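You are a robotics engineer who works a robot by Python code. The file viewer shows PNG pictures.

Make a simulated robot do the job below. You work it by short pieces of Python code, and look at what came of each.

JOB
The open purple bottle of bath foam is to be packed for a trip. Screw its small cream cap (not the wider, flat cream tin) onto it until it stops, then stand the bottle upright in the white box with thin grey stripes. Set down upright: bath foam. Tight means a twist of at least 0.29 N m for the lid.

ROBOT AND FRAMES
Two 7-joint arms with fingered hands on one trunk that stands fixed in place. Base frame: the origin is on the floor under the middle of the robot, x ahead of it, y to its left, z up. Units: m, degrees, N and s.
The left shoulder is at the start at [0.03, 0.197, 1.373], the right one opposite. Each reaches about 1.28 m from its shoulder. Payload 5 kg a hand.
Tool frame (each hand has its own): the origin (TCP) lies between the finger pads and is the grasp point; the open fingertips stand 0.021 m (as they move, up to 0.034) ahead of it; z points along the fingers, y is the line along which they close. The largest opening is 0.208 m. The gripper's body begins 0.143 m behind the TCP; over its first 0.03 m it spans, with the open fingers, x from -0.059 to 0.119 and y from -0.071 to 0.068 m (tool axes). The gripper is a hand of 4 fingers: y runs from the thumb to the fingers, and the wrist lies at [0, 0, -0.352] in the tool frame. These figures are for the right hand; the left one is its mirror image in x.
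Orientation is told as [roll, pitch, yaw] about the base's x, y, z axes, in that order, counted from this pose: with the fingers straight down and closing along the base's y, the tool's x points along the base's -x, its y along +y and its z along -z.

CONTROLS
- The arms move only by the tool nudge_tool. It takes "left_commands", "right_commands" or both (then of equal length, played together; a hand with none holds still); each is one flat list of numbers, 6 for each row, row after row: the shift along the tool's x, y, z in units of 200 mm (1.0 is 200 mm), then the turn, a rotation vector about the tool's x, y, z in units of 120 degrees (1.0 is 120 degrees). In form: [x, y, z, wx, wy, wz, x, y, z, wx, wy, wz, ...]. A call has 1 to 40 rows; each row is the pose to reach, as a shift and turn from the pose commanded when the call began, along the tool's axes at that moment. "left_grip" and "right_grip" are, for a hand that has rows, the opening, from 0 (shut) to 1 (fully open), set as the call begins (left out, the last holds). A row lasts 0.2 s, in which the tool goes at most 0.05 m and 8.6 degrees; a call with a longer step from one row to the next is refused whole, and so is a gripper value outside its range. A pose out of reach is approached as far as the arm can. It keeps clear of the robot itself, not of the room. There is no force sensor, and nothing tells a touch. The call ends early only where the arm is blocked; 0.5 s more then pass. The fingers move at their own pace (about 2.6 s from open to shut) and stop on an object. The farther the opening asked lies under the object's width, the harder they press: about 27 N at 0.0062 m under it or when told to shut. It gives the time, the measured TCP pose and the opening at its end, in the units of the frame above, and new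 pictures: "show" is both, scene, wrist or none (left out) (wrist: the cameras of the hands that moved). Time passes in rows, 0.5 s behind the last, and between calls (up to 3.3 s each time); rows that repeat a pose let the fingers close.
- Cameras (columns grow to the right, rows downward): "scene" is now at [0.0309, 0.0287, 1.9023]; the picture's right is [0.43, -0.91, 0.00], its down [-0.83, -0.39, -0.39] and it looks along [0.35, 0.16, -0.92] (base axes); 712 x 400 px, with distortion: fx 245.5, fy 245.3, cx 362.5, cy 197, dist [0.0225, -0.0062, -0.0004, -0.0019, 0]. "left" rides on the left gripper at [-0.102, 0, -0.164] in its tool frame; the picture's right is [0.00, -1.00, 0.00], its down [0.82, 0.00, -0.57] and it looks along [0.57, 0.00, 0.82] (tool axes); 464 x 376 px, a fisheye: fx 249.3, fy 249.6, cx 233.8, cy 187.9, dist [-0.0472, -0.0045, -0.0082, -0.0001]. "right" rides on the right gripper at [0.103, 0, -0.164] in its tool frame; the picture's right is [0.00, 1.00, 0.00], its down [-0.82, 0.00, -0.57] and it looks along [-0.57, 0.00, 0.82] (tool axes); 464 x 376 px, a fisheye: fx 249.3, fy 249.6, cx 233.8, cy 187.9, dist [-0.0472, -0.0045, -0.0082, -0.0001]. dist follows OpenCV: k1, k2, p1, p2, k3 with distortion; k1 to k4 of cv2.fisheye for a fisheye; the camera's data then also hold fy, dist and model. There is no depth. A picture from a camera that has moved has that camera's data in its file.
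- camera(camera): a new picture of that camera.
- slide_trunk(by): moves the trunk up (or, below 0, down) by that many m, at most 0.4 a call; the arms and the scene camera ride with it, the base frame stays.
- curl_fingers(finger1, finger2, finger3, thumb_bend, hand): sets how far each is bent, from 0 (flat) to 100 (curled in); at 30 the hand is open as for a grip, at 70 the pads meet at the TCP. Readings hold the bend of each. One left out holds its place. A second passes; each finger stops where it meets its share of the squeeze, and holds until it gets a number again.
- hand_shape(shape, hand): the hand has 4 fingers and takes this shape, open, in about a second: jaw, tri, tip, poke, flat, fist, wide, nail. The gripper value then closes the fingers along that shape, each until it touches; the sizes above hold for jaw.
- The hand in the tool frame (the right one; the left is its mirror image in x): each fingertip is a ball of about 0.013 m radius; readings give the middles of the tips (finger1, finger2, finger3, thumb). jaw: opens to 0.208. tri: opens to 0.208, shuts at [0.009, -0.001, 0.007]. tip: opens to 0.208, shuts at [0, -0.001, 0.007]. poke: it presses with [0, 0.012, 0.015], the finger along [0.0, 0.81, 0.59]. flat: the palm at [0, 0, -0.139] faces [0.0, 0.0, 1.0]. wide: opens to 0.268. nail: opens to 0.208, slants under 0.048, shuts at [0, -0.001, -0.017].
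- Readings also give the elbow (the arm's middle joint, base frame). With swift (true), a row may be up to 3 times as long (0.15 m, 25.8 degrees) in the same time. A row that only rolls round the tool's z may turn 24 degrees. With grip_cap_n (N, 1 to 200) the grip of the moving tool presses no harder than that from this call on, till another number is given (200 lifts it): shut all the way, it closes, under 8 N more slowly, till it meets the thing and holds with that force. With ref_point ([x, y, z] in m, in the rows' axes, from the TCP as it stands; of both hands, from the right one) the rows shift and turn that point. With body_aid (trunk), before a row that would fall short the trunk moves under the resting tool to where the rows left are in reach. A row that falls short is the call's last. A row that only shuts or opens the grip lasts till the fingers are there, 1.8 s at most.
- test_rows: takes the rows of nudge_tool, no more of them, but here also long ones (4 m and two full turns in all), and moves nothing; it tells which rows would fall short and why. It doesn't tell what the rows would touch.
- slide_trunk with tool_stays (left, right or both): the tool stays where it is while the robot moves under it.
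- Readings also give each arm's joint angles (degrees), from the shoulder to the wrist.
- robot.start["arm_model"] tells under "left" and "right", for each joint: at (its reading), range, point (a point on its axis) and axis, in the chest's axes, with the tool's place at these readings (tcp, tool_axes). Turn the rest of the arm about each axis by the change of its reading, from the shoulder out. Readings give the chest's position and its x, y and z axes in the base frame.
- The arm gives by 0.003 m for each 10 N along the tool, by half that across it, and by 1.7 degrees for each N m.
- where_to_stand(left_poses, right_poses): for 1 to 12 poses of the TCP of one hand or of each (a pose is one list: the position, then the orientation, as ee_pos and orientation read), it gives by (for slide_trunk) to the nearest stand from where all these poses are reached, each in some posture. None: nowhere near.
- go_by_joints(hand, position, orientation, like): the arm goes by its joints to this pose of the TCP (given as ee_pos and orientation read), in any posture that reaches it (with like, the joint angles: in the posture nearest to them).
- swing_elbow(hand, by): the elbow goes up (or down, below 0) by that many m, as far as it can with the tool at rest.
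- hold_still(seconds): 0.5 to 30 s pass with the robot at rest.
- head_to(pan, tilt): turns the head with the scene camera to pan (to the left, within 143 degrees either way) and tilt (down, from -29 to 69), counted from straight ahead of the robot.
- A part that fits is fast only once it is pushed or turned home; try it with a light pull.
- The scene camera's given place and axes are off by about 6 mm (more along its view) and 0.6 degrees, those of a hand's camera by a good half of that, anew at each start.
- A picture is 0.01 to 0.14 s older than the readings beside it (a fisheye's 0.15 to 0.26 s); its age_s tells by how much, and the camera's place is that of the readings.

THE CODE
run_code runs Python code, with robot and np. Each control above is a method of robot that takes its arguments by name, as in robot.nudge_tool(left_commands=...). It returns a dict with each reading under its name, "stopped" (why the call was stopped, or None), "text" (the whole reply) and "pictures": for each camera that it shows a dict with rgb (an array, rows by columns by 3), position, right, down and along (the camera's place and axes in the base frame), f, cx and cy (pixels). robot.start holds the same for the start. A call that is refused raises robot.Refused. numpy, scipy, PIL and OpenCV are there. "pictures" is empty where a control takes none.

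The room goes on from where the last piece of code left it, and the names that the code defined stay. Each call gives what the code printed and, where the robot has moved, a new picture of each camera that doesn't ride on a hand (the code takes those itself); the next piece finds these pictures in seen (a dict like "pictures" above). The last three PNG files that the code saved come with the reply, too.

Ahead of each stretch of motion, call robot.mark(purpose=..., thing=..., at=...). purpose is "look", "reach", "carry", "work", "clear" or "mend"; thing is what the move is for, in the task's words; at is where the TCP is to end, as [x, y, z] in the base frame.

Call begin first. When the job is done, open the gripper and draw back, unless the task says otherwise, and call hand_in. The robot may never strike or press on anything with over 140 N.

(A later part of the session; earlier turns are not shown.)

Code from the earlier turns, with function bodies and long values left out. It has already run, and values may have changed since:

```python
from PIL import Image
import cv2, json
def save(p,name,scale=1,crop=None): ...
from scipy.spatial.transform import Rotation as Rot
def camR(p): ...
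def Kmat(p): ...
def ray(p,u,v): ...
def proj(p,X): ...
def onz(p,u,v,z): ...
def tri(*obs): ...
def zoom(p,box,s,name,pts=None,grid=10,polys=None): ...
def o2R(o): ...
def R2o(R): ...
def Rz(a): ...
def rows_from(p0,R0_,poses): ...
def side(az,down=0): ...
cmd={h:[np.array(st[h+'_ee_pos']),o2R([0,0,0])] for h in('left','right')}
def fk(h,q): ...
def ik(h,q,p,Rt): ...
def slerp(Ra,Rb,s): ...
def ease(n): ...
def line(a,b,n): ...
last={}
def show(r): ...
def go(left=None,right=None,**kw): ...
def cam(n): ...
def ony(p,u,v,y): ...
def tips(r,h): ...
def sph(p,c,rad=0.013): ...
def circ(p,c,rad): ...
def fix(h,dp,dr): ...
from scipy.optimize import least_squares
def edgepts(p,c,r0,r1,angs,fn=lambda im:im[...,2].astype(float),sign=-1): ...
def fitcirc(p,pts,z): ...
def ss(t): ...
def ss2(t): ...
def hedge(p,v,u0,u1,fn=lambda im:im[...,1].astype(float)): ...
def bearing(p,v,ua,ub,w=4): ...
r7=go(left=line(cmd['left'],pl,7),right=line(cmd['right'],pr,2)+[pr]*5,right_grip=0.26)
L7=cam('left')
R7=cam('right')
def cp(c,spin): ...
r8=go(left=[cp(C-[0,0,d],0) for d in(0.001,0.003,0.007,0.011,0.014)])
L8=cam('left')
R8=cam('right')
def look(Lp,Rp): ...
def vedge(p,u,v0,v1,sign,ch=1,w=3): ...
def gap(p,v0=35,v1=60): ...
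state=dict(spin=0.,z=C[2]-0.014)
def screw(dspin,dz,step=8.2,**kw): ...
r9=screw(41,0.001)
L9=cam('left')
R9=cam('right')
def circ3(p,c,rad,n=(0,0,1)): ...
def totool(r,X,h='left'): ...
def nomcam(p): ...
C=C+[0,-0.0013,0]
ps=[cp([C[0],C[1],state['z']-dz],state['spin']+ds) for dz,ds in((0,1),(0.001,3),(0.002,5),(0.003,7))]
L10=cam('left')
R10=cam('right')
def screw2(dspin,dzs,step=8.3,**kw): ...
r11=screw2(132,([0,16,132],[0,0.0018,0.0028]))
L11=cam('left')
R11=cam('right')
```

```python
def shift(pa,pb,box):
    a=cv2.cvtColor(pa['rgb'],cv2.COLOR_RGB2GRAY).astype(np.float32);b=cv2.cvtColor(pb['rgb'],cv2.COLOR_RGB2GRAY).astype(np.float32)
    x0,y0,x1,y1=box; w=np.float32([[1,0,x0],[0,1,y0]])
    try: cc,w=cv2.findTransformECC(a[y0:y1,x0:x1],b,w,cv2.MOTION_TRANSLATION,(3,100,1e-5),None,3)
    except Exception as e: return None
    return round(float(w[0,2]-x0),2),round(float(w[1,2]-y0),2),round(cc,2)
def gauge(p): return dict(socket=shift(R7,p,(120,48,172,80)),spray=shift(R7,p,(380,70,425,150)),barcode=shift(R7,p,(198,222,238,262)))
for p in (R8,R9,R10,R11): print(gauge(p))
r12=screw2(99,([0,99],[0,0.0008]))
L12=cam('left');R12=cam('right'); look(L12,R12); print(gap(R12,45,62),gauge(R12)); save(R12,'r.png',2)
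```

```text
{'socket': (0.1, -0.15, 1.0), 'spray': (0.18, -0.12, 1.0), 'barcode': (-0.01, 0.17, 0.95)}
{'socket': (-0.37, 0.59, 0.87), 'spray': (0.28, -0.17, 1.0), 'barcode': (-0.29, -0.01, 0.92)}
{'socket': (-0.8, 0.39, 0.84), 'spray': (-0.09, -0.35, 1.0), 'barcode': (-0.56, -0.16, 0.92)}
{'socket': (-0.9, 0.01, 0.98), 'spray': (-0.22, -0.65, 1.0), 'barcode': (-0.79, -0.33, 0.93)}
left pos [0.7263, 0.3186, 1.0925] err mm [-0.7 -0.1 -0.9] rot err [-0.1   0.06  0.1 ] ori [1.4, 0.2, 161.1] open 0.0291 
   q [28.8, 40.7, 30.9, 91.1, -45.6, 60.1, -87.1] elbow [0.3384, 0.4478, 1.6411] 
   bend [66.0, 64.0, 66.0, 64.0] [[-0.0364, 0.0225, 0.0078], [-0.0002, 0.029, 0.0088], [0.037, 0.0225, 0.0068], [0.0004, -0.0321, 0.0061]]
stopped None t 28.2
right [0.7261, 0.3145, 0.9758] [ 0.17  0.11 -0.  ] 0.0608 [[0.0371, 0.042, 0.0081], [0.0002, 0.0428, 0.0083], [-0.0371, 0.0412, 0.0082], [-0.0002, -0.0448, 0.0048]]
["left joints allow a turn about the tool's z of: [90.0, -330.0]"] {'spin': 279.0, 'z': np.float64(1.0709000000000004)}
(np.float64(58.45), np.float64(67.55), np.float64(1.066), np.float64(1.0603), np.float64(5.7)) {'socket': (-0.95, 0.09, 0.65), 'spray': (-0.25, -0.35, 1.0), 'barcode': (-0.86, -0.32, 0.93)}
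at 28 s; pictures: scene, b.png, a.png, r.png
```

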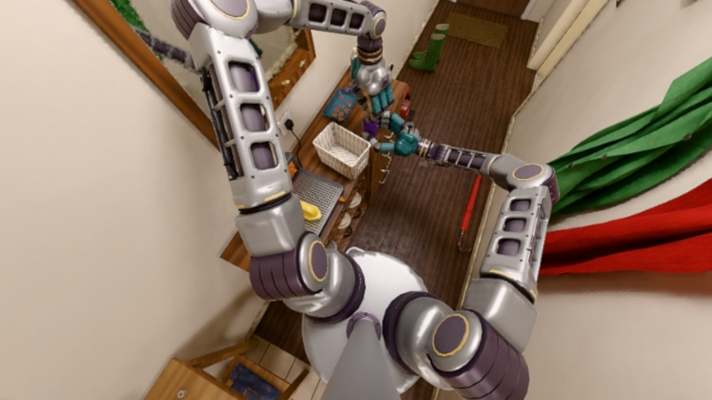

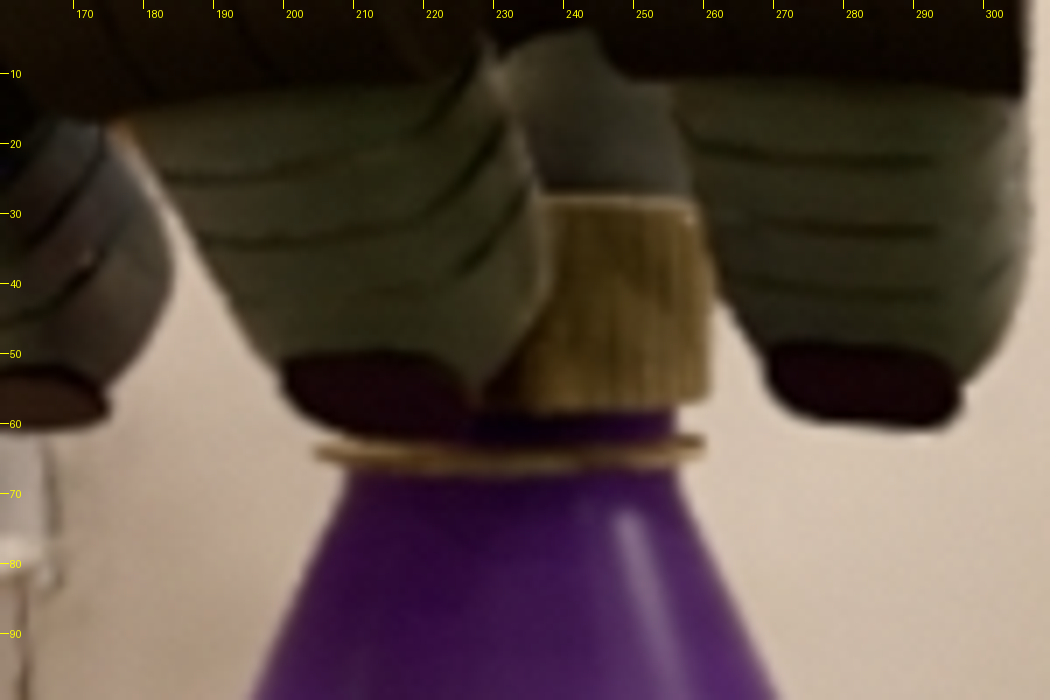

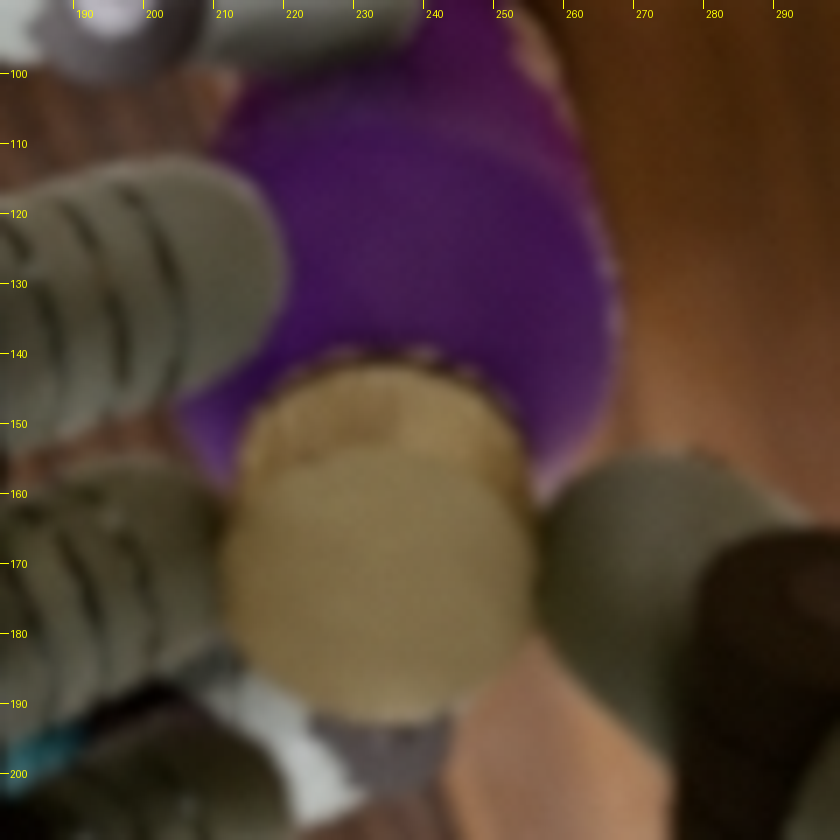

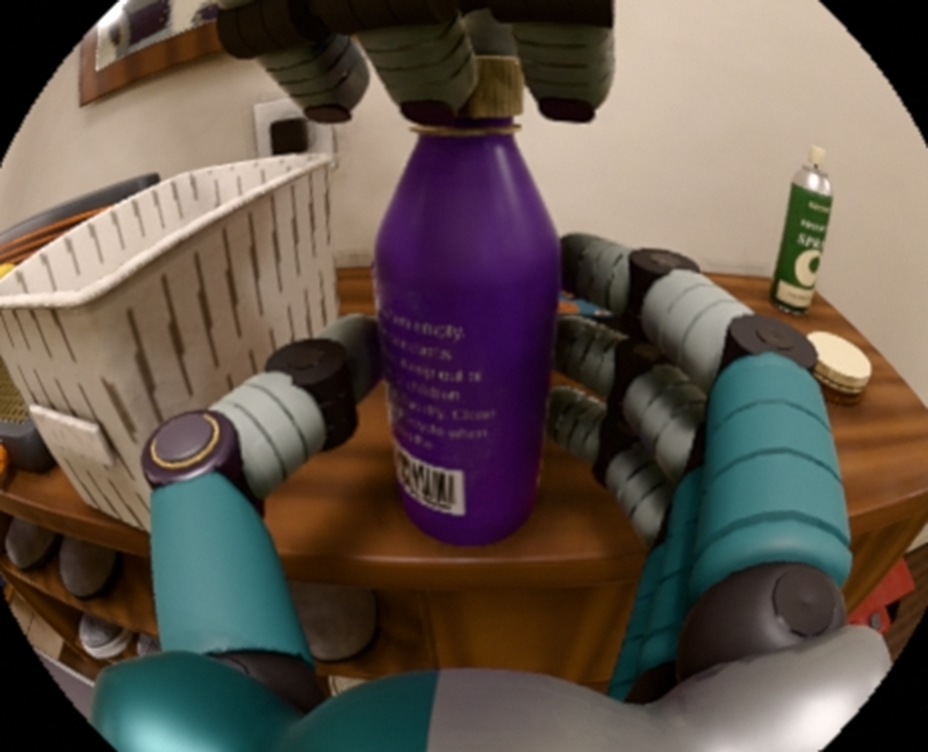

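```python
q=last['left_joint angles']
for s in range(287,360,16):
    q=ik('left',q,*cp([C[0],C[1],state['z']],s)); print(s,np.round(q),fk('left',q)[2][3])
r13=screw2(72,([0,72],[0,0.0007]))
L13=cam('left');R13=cam('right'); look(L13,R13); print(gap(R13,45,62),gauge(R13)); save(R13,'r.png',2)
```

```text
287 [ 29.  42.  32.  89. -47.  61. -95.] [0.3459 0.4517 1.6303]
303 [  31.   43.   35.   89.  -49.   63. -110.] [0.3467 0.4589 1.622 ]
319 [  32.   44.   38.   89.  -51.   65. -125.] [0.3475 0.4655 1.6137]
335 [  34.   45.   40.   89.  -53.   66. -139.] [0.3483 0.4717 1.6055]
351 [  35.   46.   43.   88.  -55.   68. -154.] [0.3489 0.4775 1.5976]
left pos [0.7256, 0.3197, 1.0912] err mm [-1.4  0.7 -1.5] rot err [-0.08 -0.08  0.3 ] ori [1.2, 0.3, 89.3] open 0.0294 
   q [35.0, 45.2, 42.5, 90.2, -54.6, 66.8, -153.7] elbow [0.3394, 0.4764, 1.6089] 
   bend [66.0, 64.0, 66.0, 64.0] [[-0.0364, 0.0225, 0.0078], [-0.0002, 0.029, 0.0088], [0.037, 0.0225, 0.0068], [0.0004, -0.0321, 0.0061]]
stopped None t 30.5
right [0.7259, 0.3147, 0.9759] [ 0.04  0.09 -0.3 ] 0.0606 [[0.0371, 0.042, 0.0081], [0.0002, 0.0428, 0.0083], [-0.0371, 0.0412, 0.0082], [-0.0001, -0.0455, 0.0049]]
["left joints allow a turn about the tool's z of: [20.0, -360.0]"] {'spin': 351.0, 'z': np.float64(1.0702000000000005)}
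(np.float64(58.55), np.float64(67.15), np.float64(1.0661), np.float64(1.0607), np.float64(5.4)) {'socket': (-1.48, -0.69, 0.95), 'spray': (-0.72, -0.87, 1.0), 'barcode': (-1.28, -0.41, 0.98)}
at 30 s; pictures: scene, b.png, a.png, r.png
```

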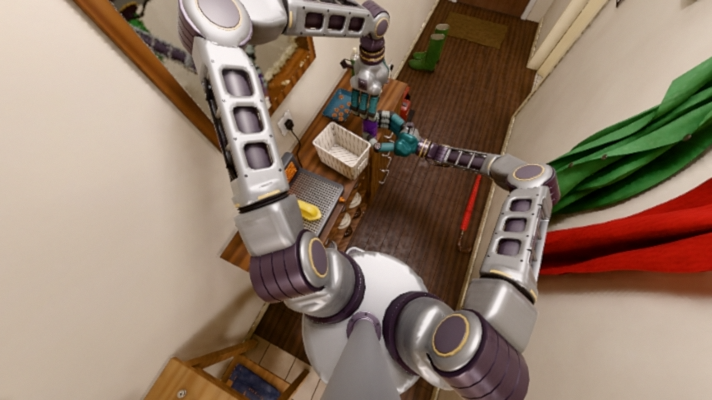

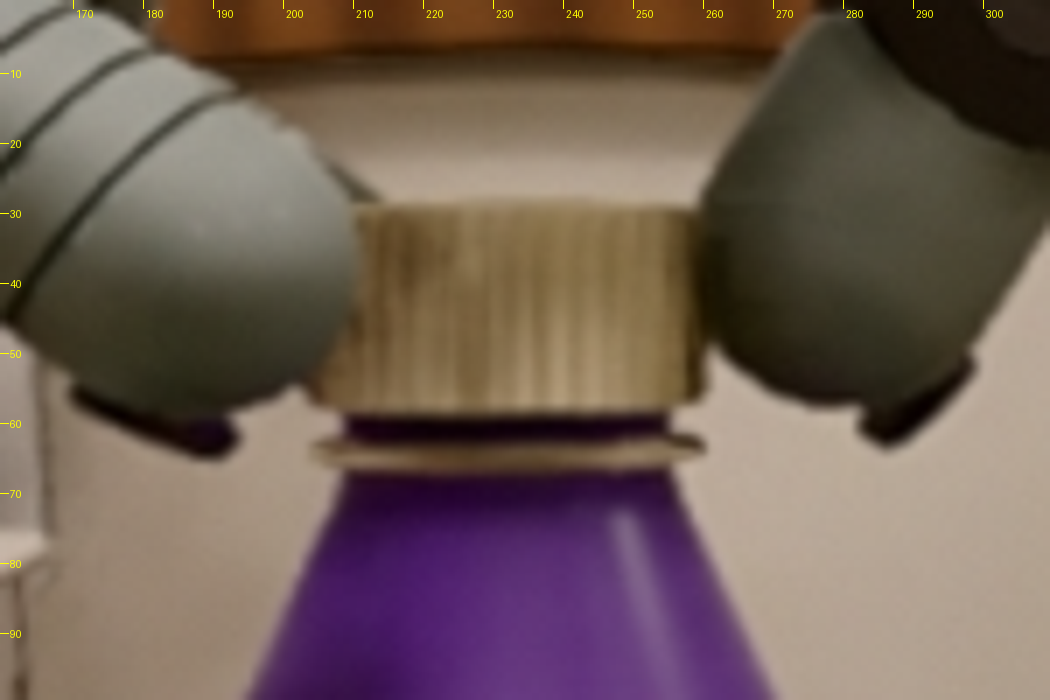

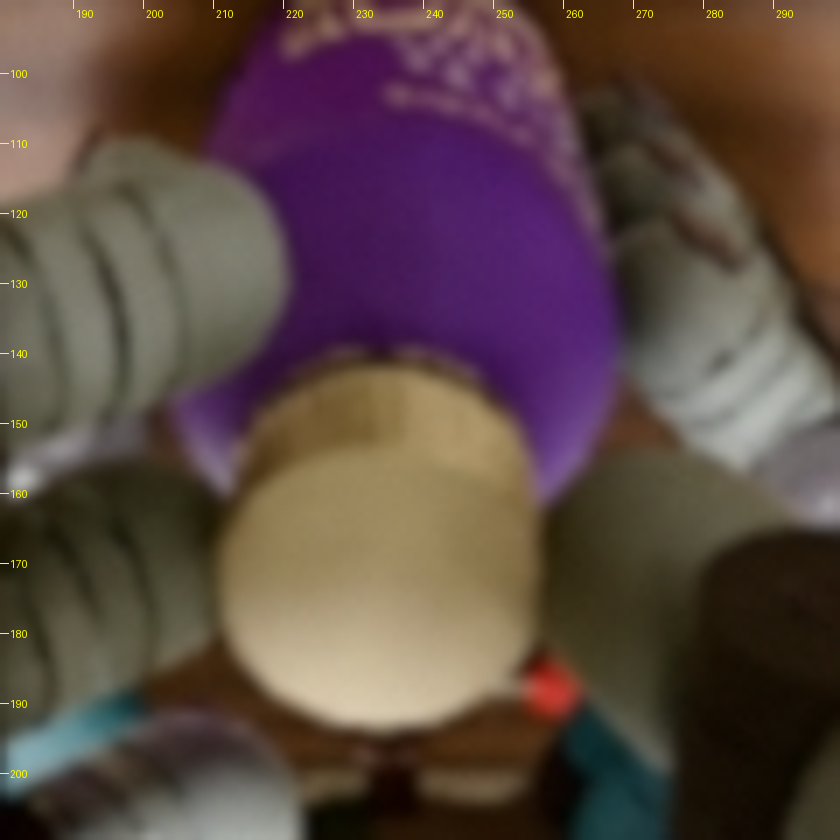

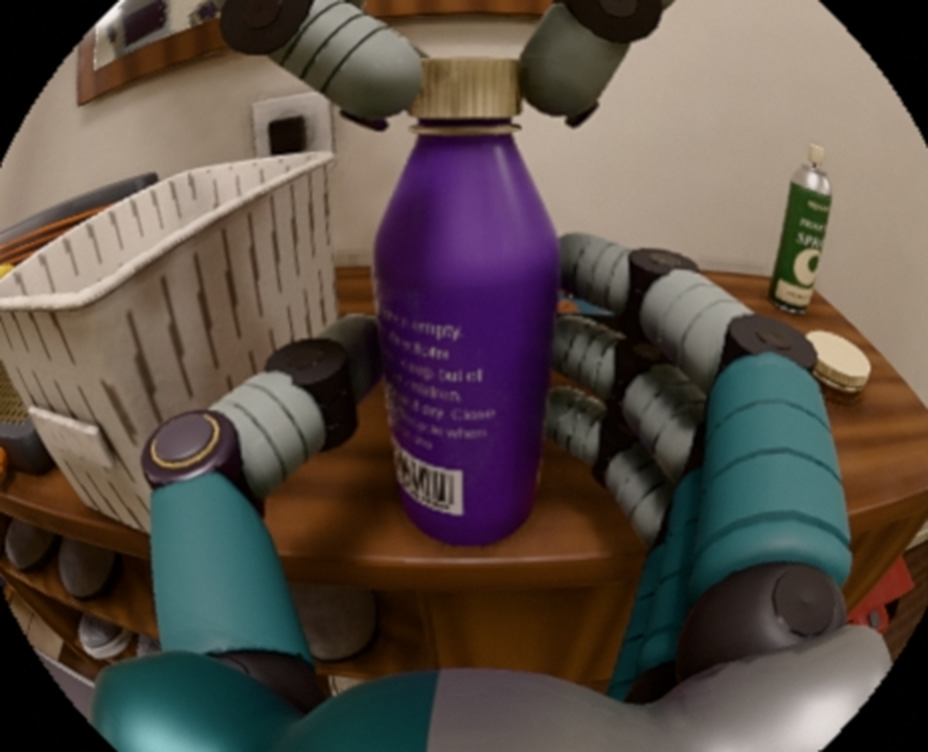

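```python
robot.mark(purpose='work',thing='small cream cap: wind the wrist back for another turn',at=[0.727,0.319,1.091])
p0,Ra=cmd['left'][0].copy(),cmd['left'][1].copy()
ps=[(p0,Ra)]+[(p0,Ra@Rz(-a)) for a in (12,34,57,80,103,126,149,172,195,218,241,258)]
RT=o2R([0,0,80]); CT=np.array([0,-0.0005,0.0225])
state['spin']=351-268; state['z']=1.0692
C=C+[0.0002,0,0]
ps.append(cp([C[0],C[1],state['z']],state['spin']+3)); ps.append(cp([C[0],C[1],state['z']],state['spin']))
rows=rows_from(p0,Ra,ps)
for i,a in enumerate((0,12,34,57,80,103,126,149,172,195,218,241,258)): rows[6*i:6*i+6]=[0,0,0,0,0,-a/120]
for i in (13,14):
    v=np.array(rows[6*i+3:6*i+6])*120; n=np.linalg.norm(v); v=v/n*(n-360); rows[6*i+3:6*i+6]=[float(x) for x in v/120]; print(v)
print(robot.test_rows(left_commands=rows)['text'])
r14=robot.nudge_tool(left_commands=rows,left_grip=0.29); last.update(r14)
cmd['left']=[ps[-1][0].copy(),ps[-1][1].copy()]
print(r14['text'],cmd['left'][0],R2o(cmd['left'][1]))
L14=cam('left');R14=cam('right'); look(L14,R14); print(gap(R14,45,62),gauge(R14))
```

```text
[  -2.1907    3.4387 -264.9619]
[  -2.3632    3.5036 -267.9596]
every row is in reach
left fingertips at the last pose, as now bent (base frame): [[0.765, 0.34, 1.084], [0.728, 0.348, 1.082], [0.691, 0.344, 1.084], [0.725, 0.287, 1.085]]
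time_s: 34.9
left_ee_pos: [0.7264, 0.3199, 1.0911]
left_orientation: [0.2, -0.2, -2.7]
left_opening: 0.0596
left_shape: jaw
left_bend: [59.0, 58.0, 59.0, 59.0]
left_fingertips: [[-0.0373, 0.0427, 0.0081], [-0.0005, 0.042, 0.0083], [0.0371, 0.043, 0.0076], [-0.0001, -0.0457, 0.0057]]
left_joint angles: [-0.3, 37.4, -10.7, 91.7, -18.0, 49.3, 90.8]
left_elbow: [0.356, 0.3245, 1.7027]
right_ee_pos: [0.7264, 0.3143, 0.9758]
right_orientation: [-138.4, 89.8, 131.6]
right_opening: 0.0606
right_shape: jaw
right_bend: [59.0, 59.0, 59.0, 58.0]
right_fingertips: [[0.0371, 0.042, 0.0081], [0.0002, 0.0428, 0.0083], [-0.0371, 0.0412, 0.0082], [-0.0001, -0.0455, 0.0049]]
right_joint angles: [14.8, 92.4, 25.8, 68.3, 54.8, 54.8, -58.7]
right_elbow: [0.4939, -0.2738, 1.2789]
left joints allow a turn about the tool's z of: [290.0, -140.0]
trunk travel left (down, up): [-0.225, 0.265]
chest position: [0.0062, 0.0012, 1.3717]
chest axes: [[1.0, 0.0, -0.0047], [0.0, 1.0, -0.001], [0.0047, 0.001, 1.0]]
head pan, tilt: [25.2, 67.0] [0.7274 0.3194 1.0917] [ 0.  0. -3.]
(np.float64(47.55), np.float64(71.8), np.float64(1.0737), np.float64(1.0585), np.float64(15.2)) {'socket': (-0.62, -0.08, 0.99), 'spray': (-0.49, -0.4, 1.0), 'barcode': (-1.4, -0.52, 0.96)}
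at 35 s; pictures: scene, b.png, a.png
```

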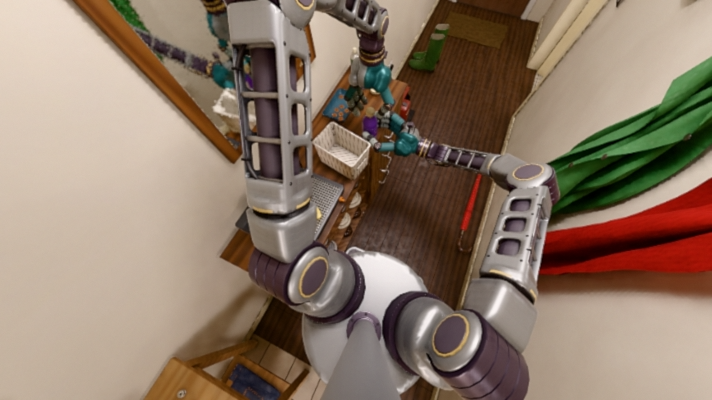

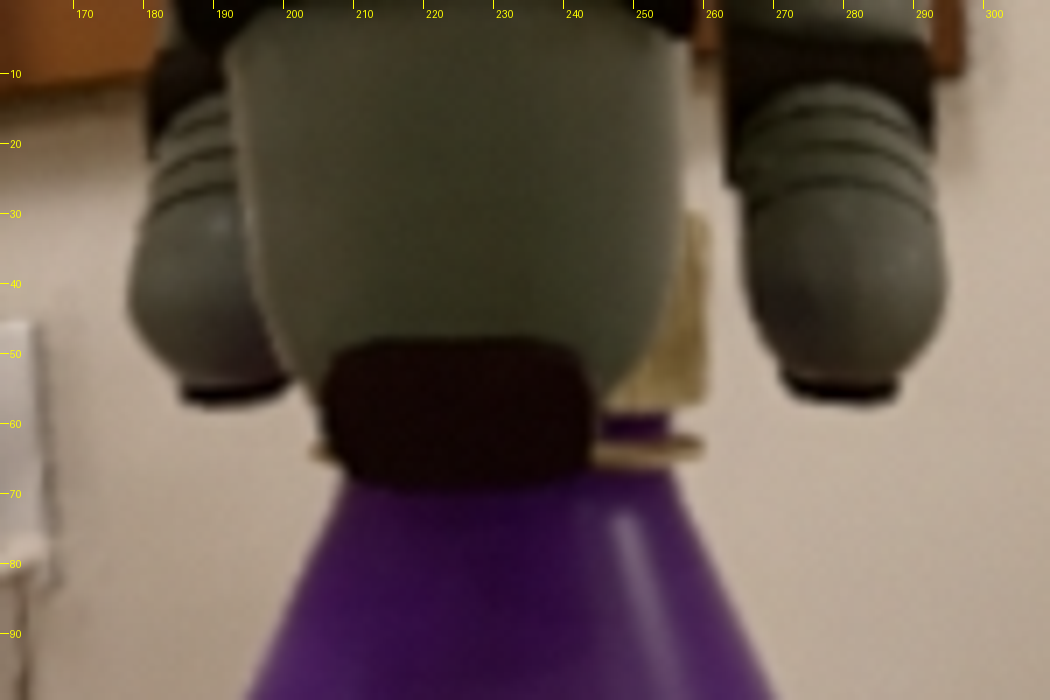

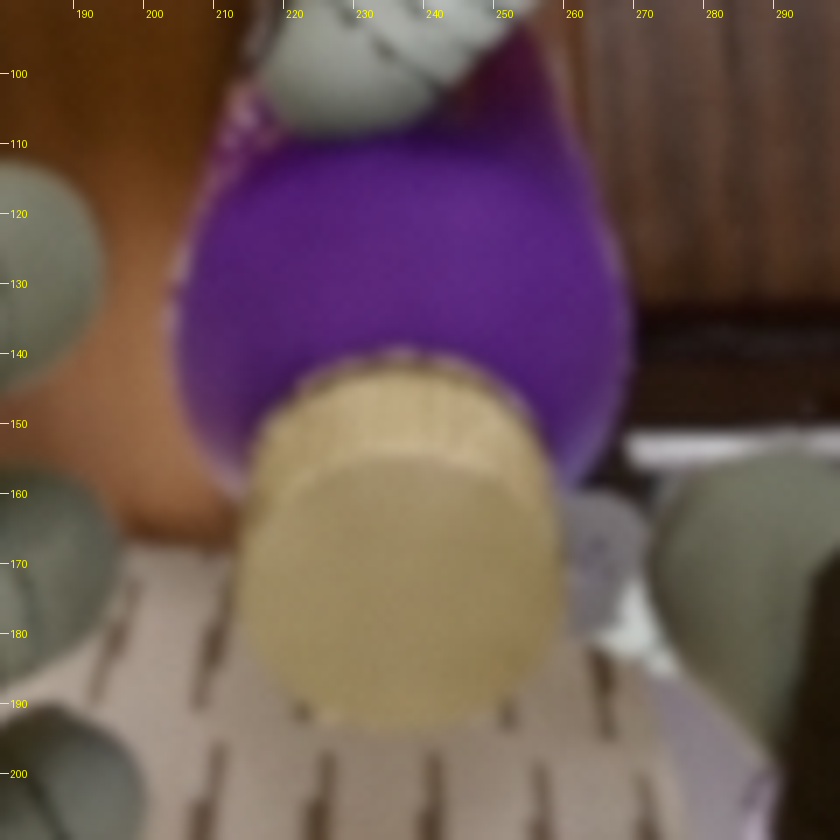

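```python
robot.mark(purpose='work',thing='screw the small cream cap tight',at=[0.727,0.318,1.090])
C=C+[-0.0004,-0.0015,0]
p=cp([C[0],C[1],state['z']],state['spin'])
ps=[p]*5+[cp([C[0],C[1],state['z']-0.0009*i/12],state['spin']+97*i/12) for i in range(1,13)]
r15=go(left=ps,left_grip=0.0); state['spin']+=97; state['z']-=0.0009
r=r15;print('right',r['right_ee_pos'],np.round(Rot.from_matrix(o2R(r['right_orientation'])@cmd['right'][1].T).as_rotvec(degrees=True),2),r['right_opening'],r['right_fingertips'])
L15=cam('left');R15=cam('right'); look(L15,R15); print(gap(R15,45,62),gauge(R15)); save(R15,'r.png',2)
```

```text
left pos [0.7248, 0.3167, 1.0889] err mm [-2.7 -0.6 -1.9] rot err [ 0.08 -0.12  0.7 ] ori [0.1, 0.1, -99.3] open 0.0151 
   q [14.5, 37.6, 10.6, 92.0, -33.7, 53.3, 5.5] elbow [0.3451, 0.3868, 1.6813] 
   bend [74.0, 62.0, 74.0, 66.0] [[-0.0367, -0.001, 0.0041], [-0.0002, 0.0324, 0.0096], [0.0372, -0.0032, 0.003], [-0.0002, -0.023, 0.005]]
stopped None t 38.7
right [0.728, 0.3147, 0.9762] [-0.25  0.76 -0.9 ] 0.0606 [[0.037, 0.0429, 0.0078], [0.0002, 0.0428, 0.0083], [-0.0365, 0.0413, 0.0079], [-0.0003, -0.0467, 0.0062]]
(np.float64(56.55), np.float64(64.1), np.float64(1.0681), np.float64(1.0633), np.float64(4.7)) {'socket': (-4.66, 1.17, 0.99), 'spray': (-2.69, -3.84, 1.0), 'barcode': (-4.07, -1.6, 0.92)}
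at 39 s; pictures: scene, b.png, a.png, r.png
```

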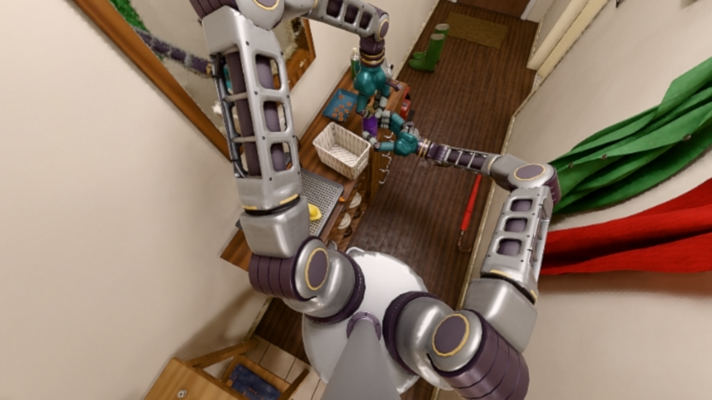

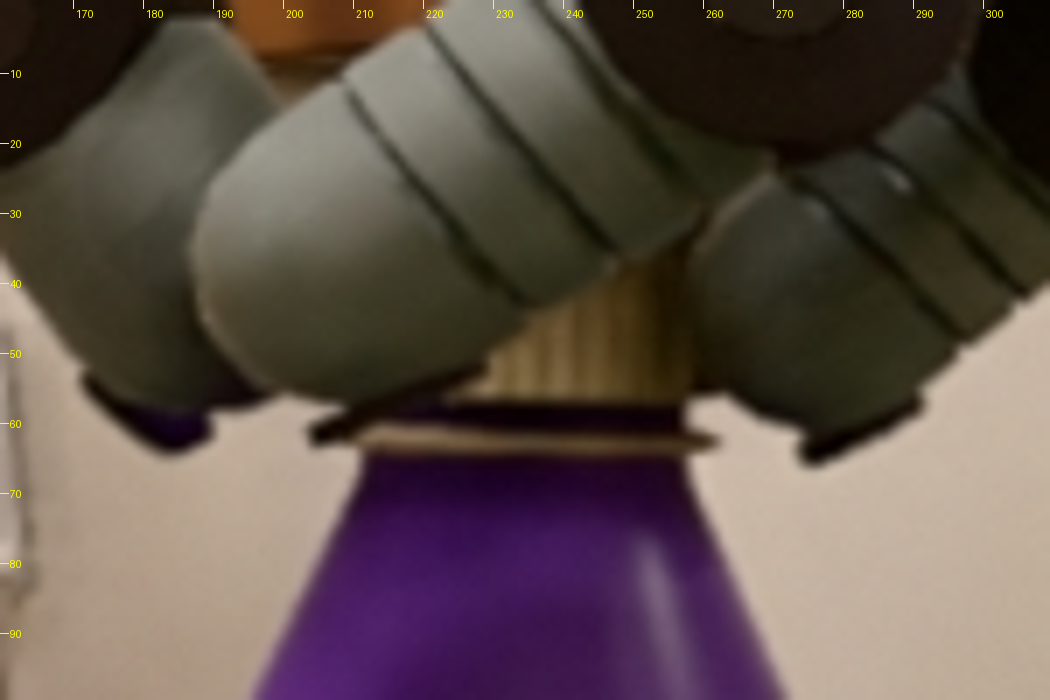

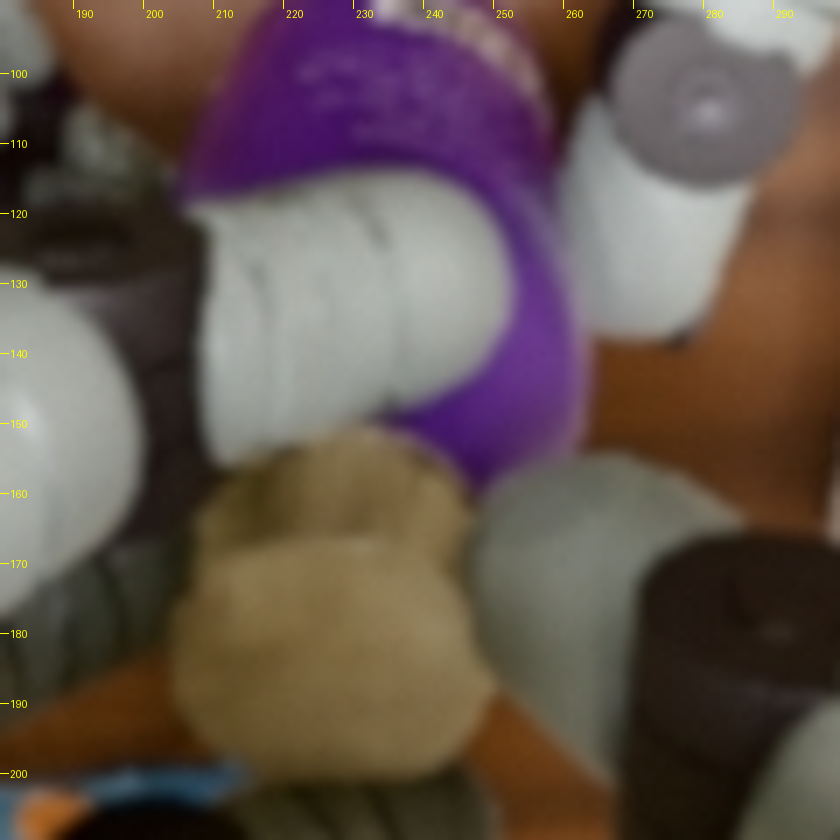

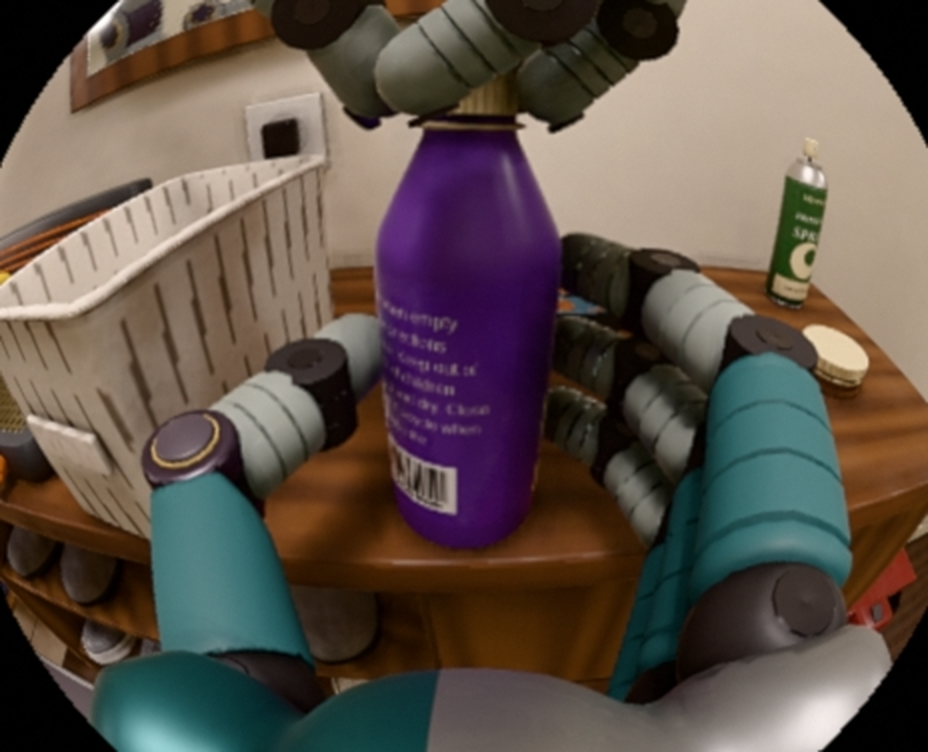

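```python
def depthpt(p,u,v):
    o,d=ray(p,u,v); ts=[]
    t=(0.889-o[2])/d[2]; X=o+t*d
    if t>0 and 0.277<X[1]<0.637 and -0.04<X[0]<1.15: ts.append(t)
    for ax,val in((1,0.637),(1,-0.59),(2,0.)):
        t=(val-o[ax])/d[ax]
        if t>0: ts.append(t)
    t=(0.277-o[1])/d[1]; X=o+t*d
    if t>0 and 0<X[2]<0.889 and -0.04<X[0]<1.15: ts.append(t)
    return o+min(ts)*d
def relpose(pa,pb,mask,name=None):
    def prep(p):
        g=cv2.cvtColor(p['rgb'],cv2.COLOR_RGB2GRAY).astype(np.float32); g=np.log(g+10); g=cv2.GaussianBlur(g,(0,0),0.8)-cv2.GaussianBlur(g,(0,0),5)
        return np.clip(128+g*300,0,255).astype(np.uint8)
    a,b=prep(pa),prep(pb)
    f=cv2.goodFeaturesToTrack(a,300,0.02,6,mask=mask)
    g,s,e=cv2.calcOpticalFlowPyrLK(a,b,f,None,winSize=(17,17),maxLevel=2)
    f2,s2,e=cv2.calcOpticalFlowPyrLK(b,a,g,None,winSize=(17,17),maxLevel=2)
    ok=(s[:,0]==1)&(np.linalg.norm(f2-f,axis=2)[:,0]<0.3); f=f[ok,0];g=g[ok,0]
    X=np.array([depthpt(pa,*x) for x in f])
    def res(x):
        q=dict(pa); Rr=Rot.from_rotvec(x[:3],degrees=True).as_matrix()
        for k in('right','down','along'): q[k]=Rr@pa[k]
        q['position']=pa['position']+x[3:]/1000
        return (proj(q,X)-g).ravel()
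    s=least_squares(res,np.zeros(6),loss='soft_l1',f_scale=0.3); s=least_squares(res,s.x,loss='cauchy',f_scale=0.25)
    inl=np.linalg.norm(s.fun.reshape(-1,2),axis=1)<0.6
    if name:
        im=pa['rgb'].copy()
        for x,i in zip(f,inl): cv2.circle(im,(int(x[0]),int(x[1])),2,(0,255,0) if i else (255,0,0),-1)
        Image.fromarray(im).resize((928,752)).save(name)
    return s.x.round(2),int(inl.sum()),len(inl)
mR=np.zeros((376,464),np.uint8)
mR[5:70,45:120]=255; mR[48:80,120:175]=255; mR[70:165,385:440]=255; mR[285:325,145:310]=255; mR[185:290,432:455]=255; mR[200:270,135:190]=255; mR[240:280,275:305]=255
for p in (R13,R15): print('right',relpose(R14,p,mR,'a.png'))
mL=np.zeros((376,464),np.uint8); mL[5:110,30:440]=255; mL[110:200,330:455]=255; mL[200:330,160:305]=255; mL[110:160,10:80]=255
print('left',relpose(L11,L15,mL,'b.png'))
Rc11=Rz(-180)@Rot.from_euler('y',1.3,degrees=True).as_matrix()@o2R([0,0,80])
print('commanded',Rot.from_matrix(cmd['left'][1]@Rc11.T).as_rotvec(degrees=True))
save(L15,'l.png',2)
```

```text
right (array([-0.21, -0.02, -0.15, -0.7 ,  0.82,  0.69]), 68, 76)
right (array([-0.46,  0.67, -0.8 ,  0.34,  1.28,  2.29]), 47, 83)
left (array([-0.17,  1.52, -0.44,  0.65, -0.99, -4.25]), 106, 247)
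commanded [-0.   1.3 -0. ]
at 39 s; pictures: a.png, b.png, l.png
```

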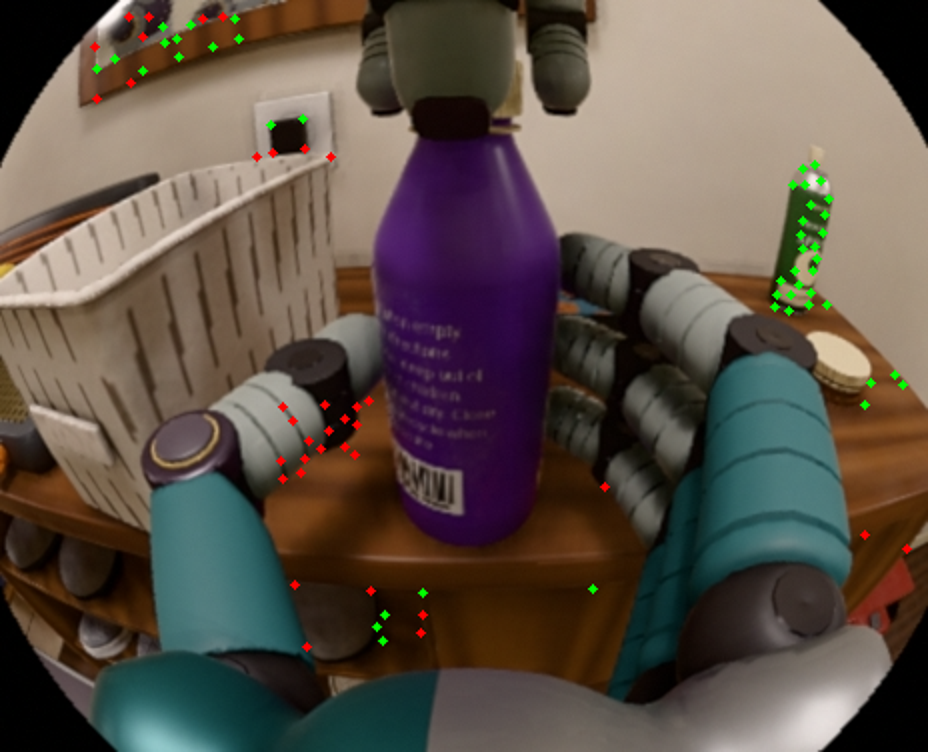

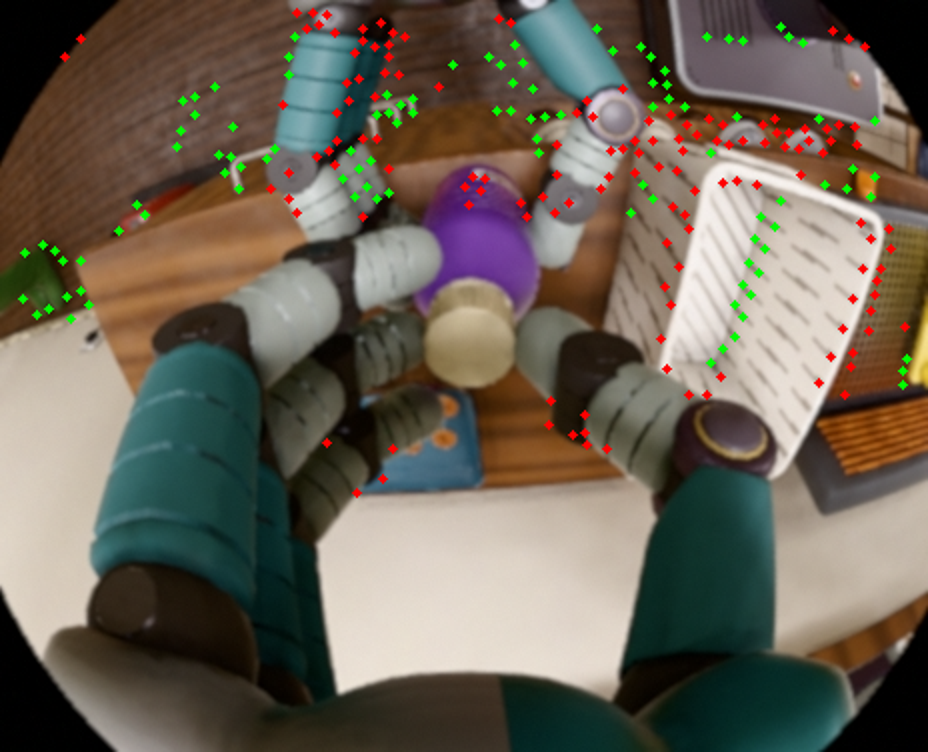

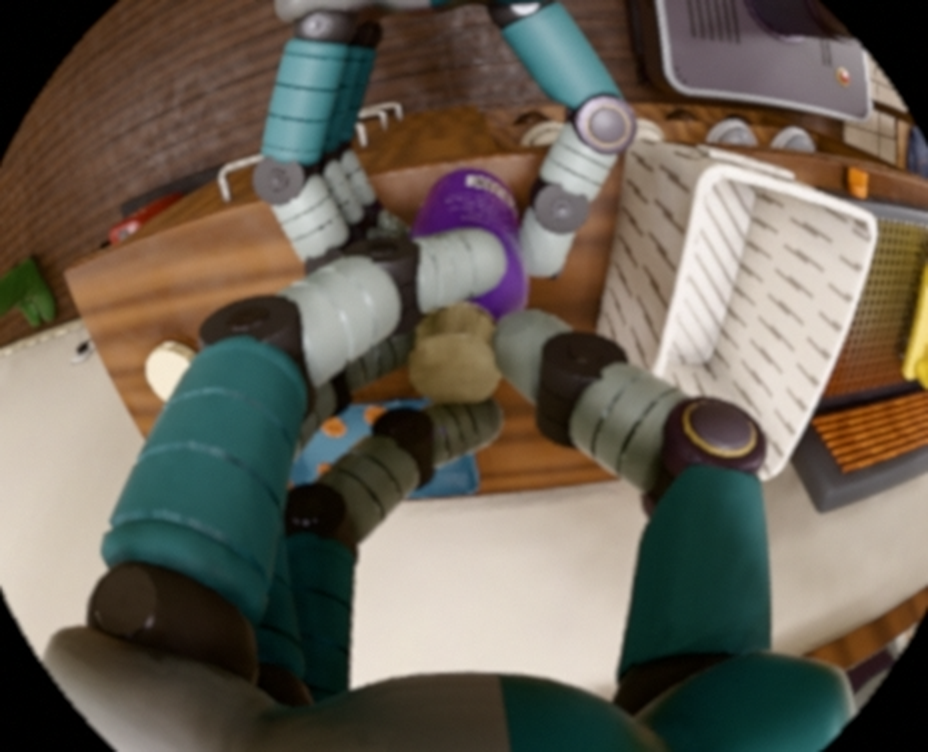

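```python
def relpose2(pa,pb,mask,t0,name=None,ts=1.0):
    def prep(p):
        g=cv2.cvtColor(p['rgb'],cv2.COLOR_RGB2GRAY).astype(np.float32); g=np.log(g+10); g=cv2.GaussianBlur(g,(0,0),0.8)-cv2.GaussianBlur(g,(0,0),5)
        return np.clip(128+g*300,0,255).astype(np.uint8)
    a,b=prep(pa),prep(pb)
    f=cv2.goodFeaturesToTrack(a,300,0.03,6,mask=mask)
    g,s,e=cv2.calcOpticalFlowPyrLK(a,b,f,None,winSize=(15,15),maxLevel=2)
    f2,s2,e=cv2.calcOpticalFlowPyrLK(b,a,g,None,winSize=(15,15),maxLevel=2)
    ok=(s[:,0]==1)&(np.linalg.norm(f2-f,axis=2)[:,0]<0.2); f=f[ok,0];g=g[ok,0]
    X=np.array([depthpt(pa,*x) for x in f])
    def res(x):
        q=dict(pa); Rr=Rot.from_rotvec(x[:3],degrees=True).as_matrix()
        for k in('right','down','along'): q[k]=Rr@pa[k]
        q['position']=pa['position']+x[3:]/1000
        return np.r_[(proj(q,X)-g).ravel(),(x[3:]-t0)/ts*0.3]
    s=least_squares(res,np.r_[0,0,0,t0],loss='soft_l1',f_scale=0.3); s=least_squares(res,s.x,loss='cauchy',f_scale=0.3)
    e=s.fun[:-3].reshape(-1,2); inl=np.linalg.norm(e,axis=1)<0.7
    if name:
        im=cv2.resize(pa['rgb'],None,fx=2,fy=2)
        for x,i,ee in zip(f,inl,e):
            cv2.circle(im,(int(2*x[0]),int(2*x[1])),2,(0,255,0) if i else (255,0,0),-1); cv2.line(im,(int(2*x[0]),int(2*x[1])),(int(2*x[0]+10*ee[0]),int(2*x[1]+10*ee[1])),(255,255,0))
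        Image.fromarray(im).save(name)
    return s.x.round(2),int(inl.sum()),len(inl)
mL=np.zeros((376,464),np.uint8); mL[20:125,15:125]=255; mL[115:180,5:55]=255; mL[0:62,325:445]=255; mL[85:260,445:462]=255; mL[228:255,185:300]=255; mL[205:255,405:460]=255; mL[10:70,200:245]=255
print('left',relpose2(L11,L15,mL,np.array([1.,-1.5,-2.5]),'b.png'))
for r in (r11,r12,r13,r14,r15):
    print(R2o(fk('left',r['left_joint angles'])[1]).round(2),r['left_orientation'])
for p in (L11,L15): print(p['right'],p['position'])
```

```text
left (array([-0.24,  1.54, -0.37,  0.39,  0.33, -3.59]), 66, 80)
[  1.75   0.52 -99.99] [1.5, 0.4, -100.1]
[  1.18   0.47 161.26] [1.4, 0.2, 161.1]
[ 0.92  0.2  89.1 ] [1.2, 0.3, 89.3]
[ 0.3  -0.55 -2.6 ] [0.2, -0.2, -2.7]
[  0.35   0.15 -99.31] [0.1, 0.1, -99.3]
[-0.985   0.1704 -0.0269] [0.7043 0.2181 1.2555]
[-0.9877  0.1559 -0.001 ] [0.708  0.2155 1.2525]
at 39 s; pictures: b.png
```

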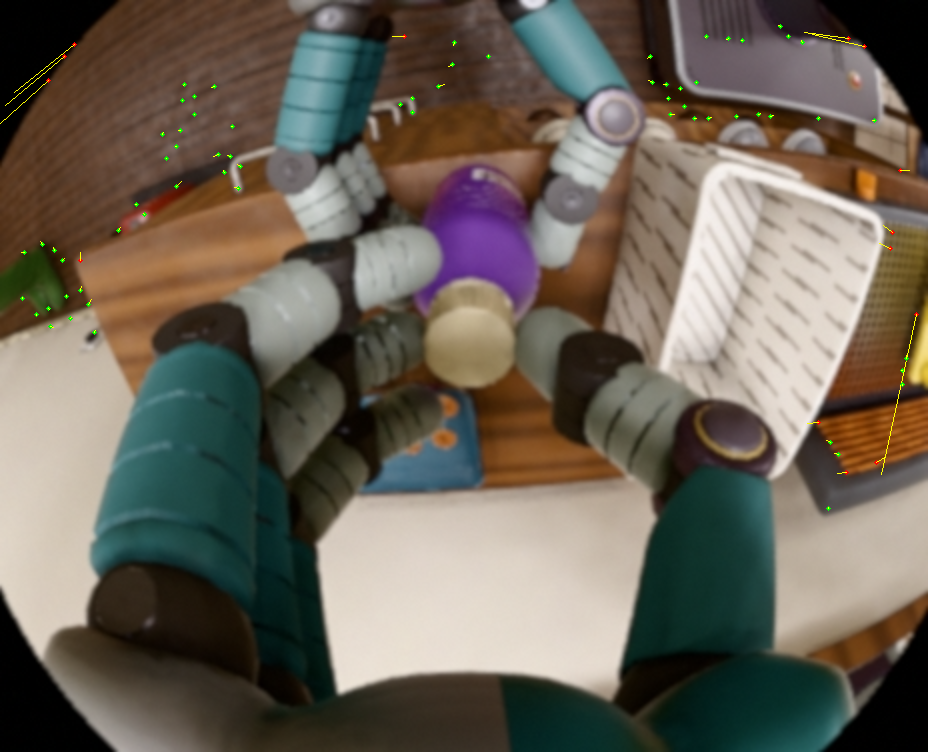

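```python
rr=robot.camera(camera='left'); L15b=rr['pictures']['left']; R15b=cam('right')
print(rr['text'])
print(L11['age_s'],L15['age_s'],L15b['age_s'])
print('left 15->15b',relpose2(L15,L15b,mL,np.zeros(3)))
print('left 11->15b',relpose2(L11,L15b,mL,np.array([1.,-1.5,-2.5])))
mR=np.zeros((376,464),np.uint8)
mR[5:48,45:120]=255; mR[48:76,125:172]=255; mR[70:190,385:440]=255; mR[292:325,150:310]=255; mR[185:290,436:455]=255; mR[85:150,15:165]=255
for p in (R11,R12,R13,R15,R15b): print('right',relpose2(R14,p,mR,np.zeros(3),ts=3))
look(L15b,R15b)
```

```text
taken
0.222 0.192 0.192
left 15->15b (array([ 0.  ,  0.  ,  0.01,  0.03,  0.08, -0.15]), 137, 137)
left 11->15b (array([-0.22,  1.54, -0.38,  0.35,  0.19, -3.59]), 65, 79)
right (array([ 0.03,  0.09, -0.01,  0.02,  0.62, -0.4 ]), 103, 108)
right (array([ 0.02,  0.  ,  0.02, -0.18,  0.27, -0.18]), 97, 102)
right (array([-0.17,  0.05, -0.15, -0.55,  0.77,  0.96]), 90, 99)
right (array([-0.01,  0.76, -0.95,  0.37,  2.  , -0.76]), 63, 103)
right (array([-0.  ,  0.76, -0.94,  0.43,  1.98, -0.85]), 64, 103)
at 39 s; pictures: b.png, a.png
```

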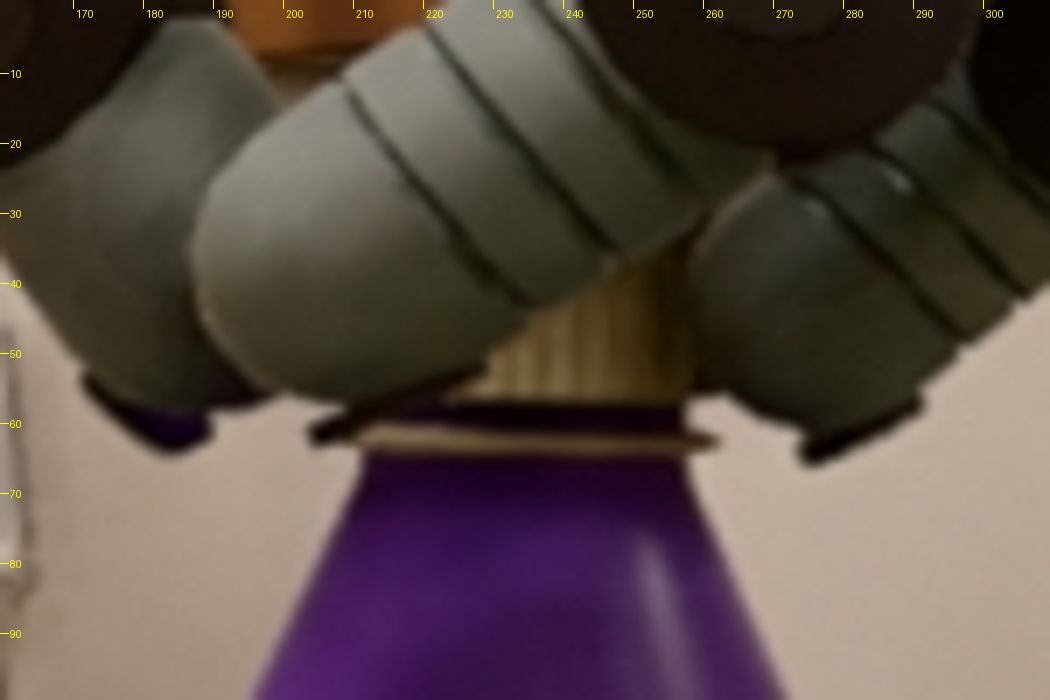

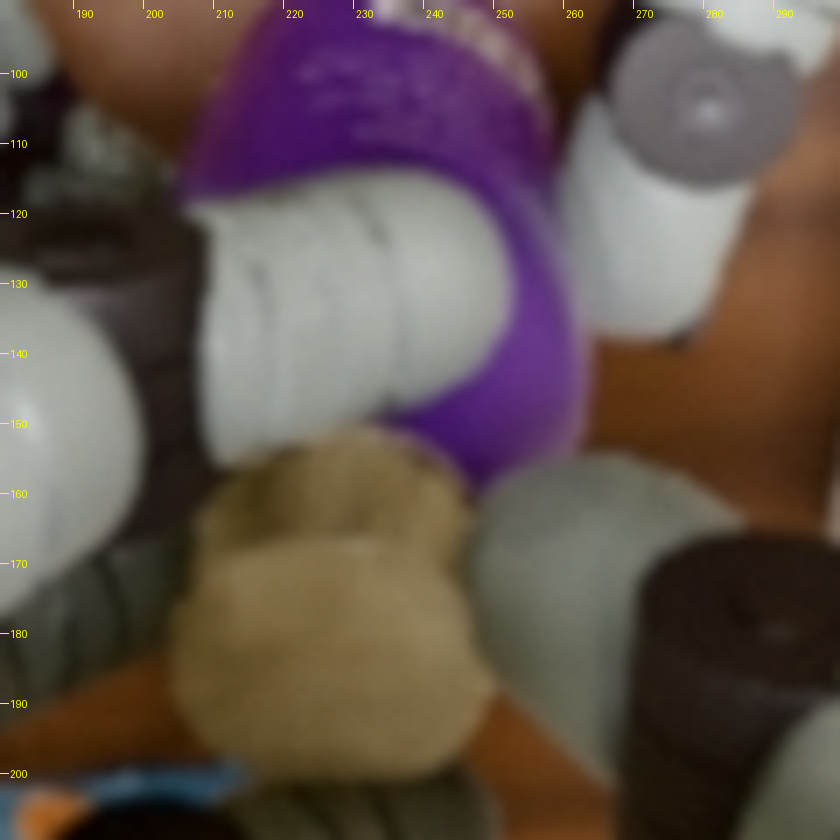

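```python
def ortho(p,x0,x1,y0,y1,z,res=0.001):
    xs=np.arange(x0,x1,res);ys=np.arange(y1,y0,-res); X,Y=np.meshgrid(xs,ys)
    uv=proj(p,np.c_[X.ravel(),Y.ravel(),np.full(X.size,z)]).reshape(*X.shape,2).astype(np.float32)
    return cv2.remap(p['rgb'],uv[...,0],uv[...,1],cv2.INTER_CUBIC)
ims=[ortho(p,0.2,1.25,0.2,0.68,0.889,0.0012) for p in (L7,L13,L11,L15,L12,L14)]
W=np.vstack([np.hstack(ims[i:i+2]) for i in (0,2,4)])
W=W.copy()
for k in range(3):
    for yy in (0.277,0.637): cv2.line(W,(0,int(k*ims[0].shape[0]+(0.68-yy)/0.0012)),(W.shape[1],int(k*ims[0].shape[0]+(0.68-yy)/0.0012)),(0,255,0),1)
Image.fromarray(W).save('a.png')
```

```text
at 39 s; pictures: a.png
```

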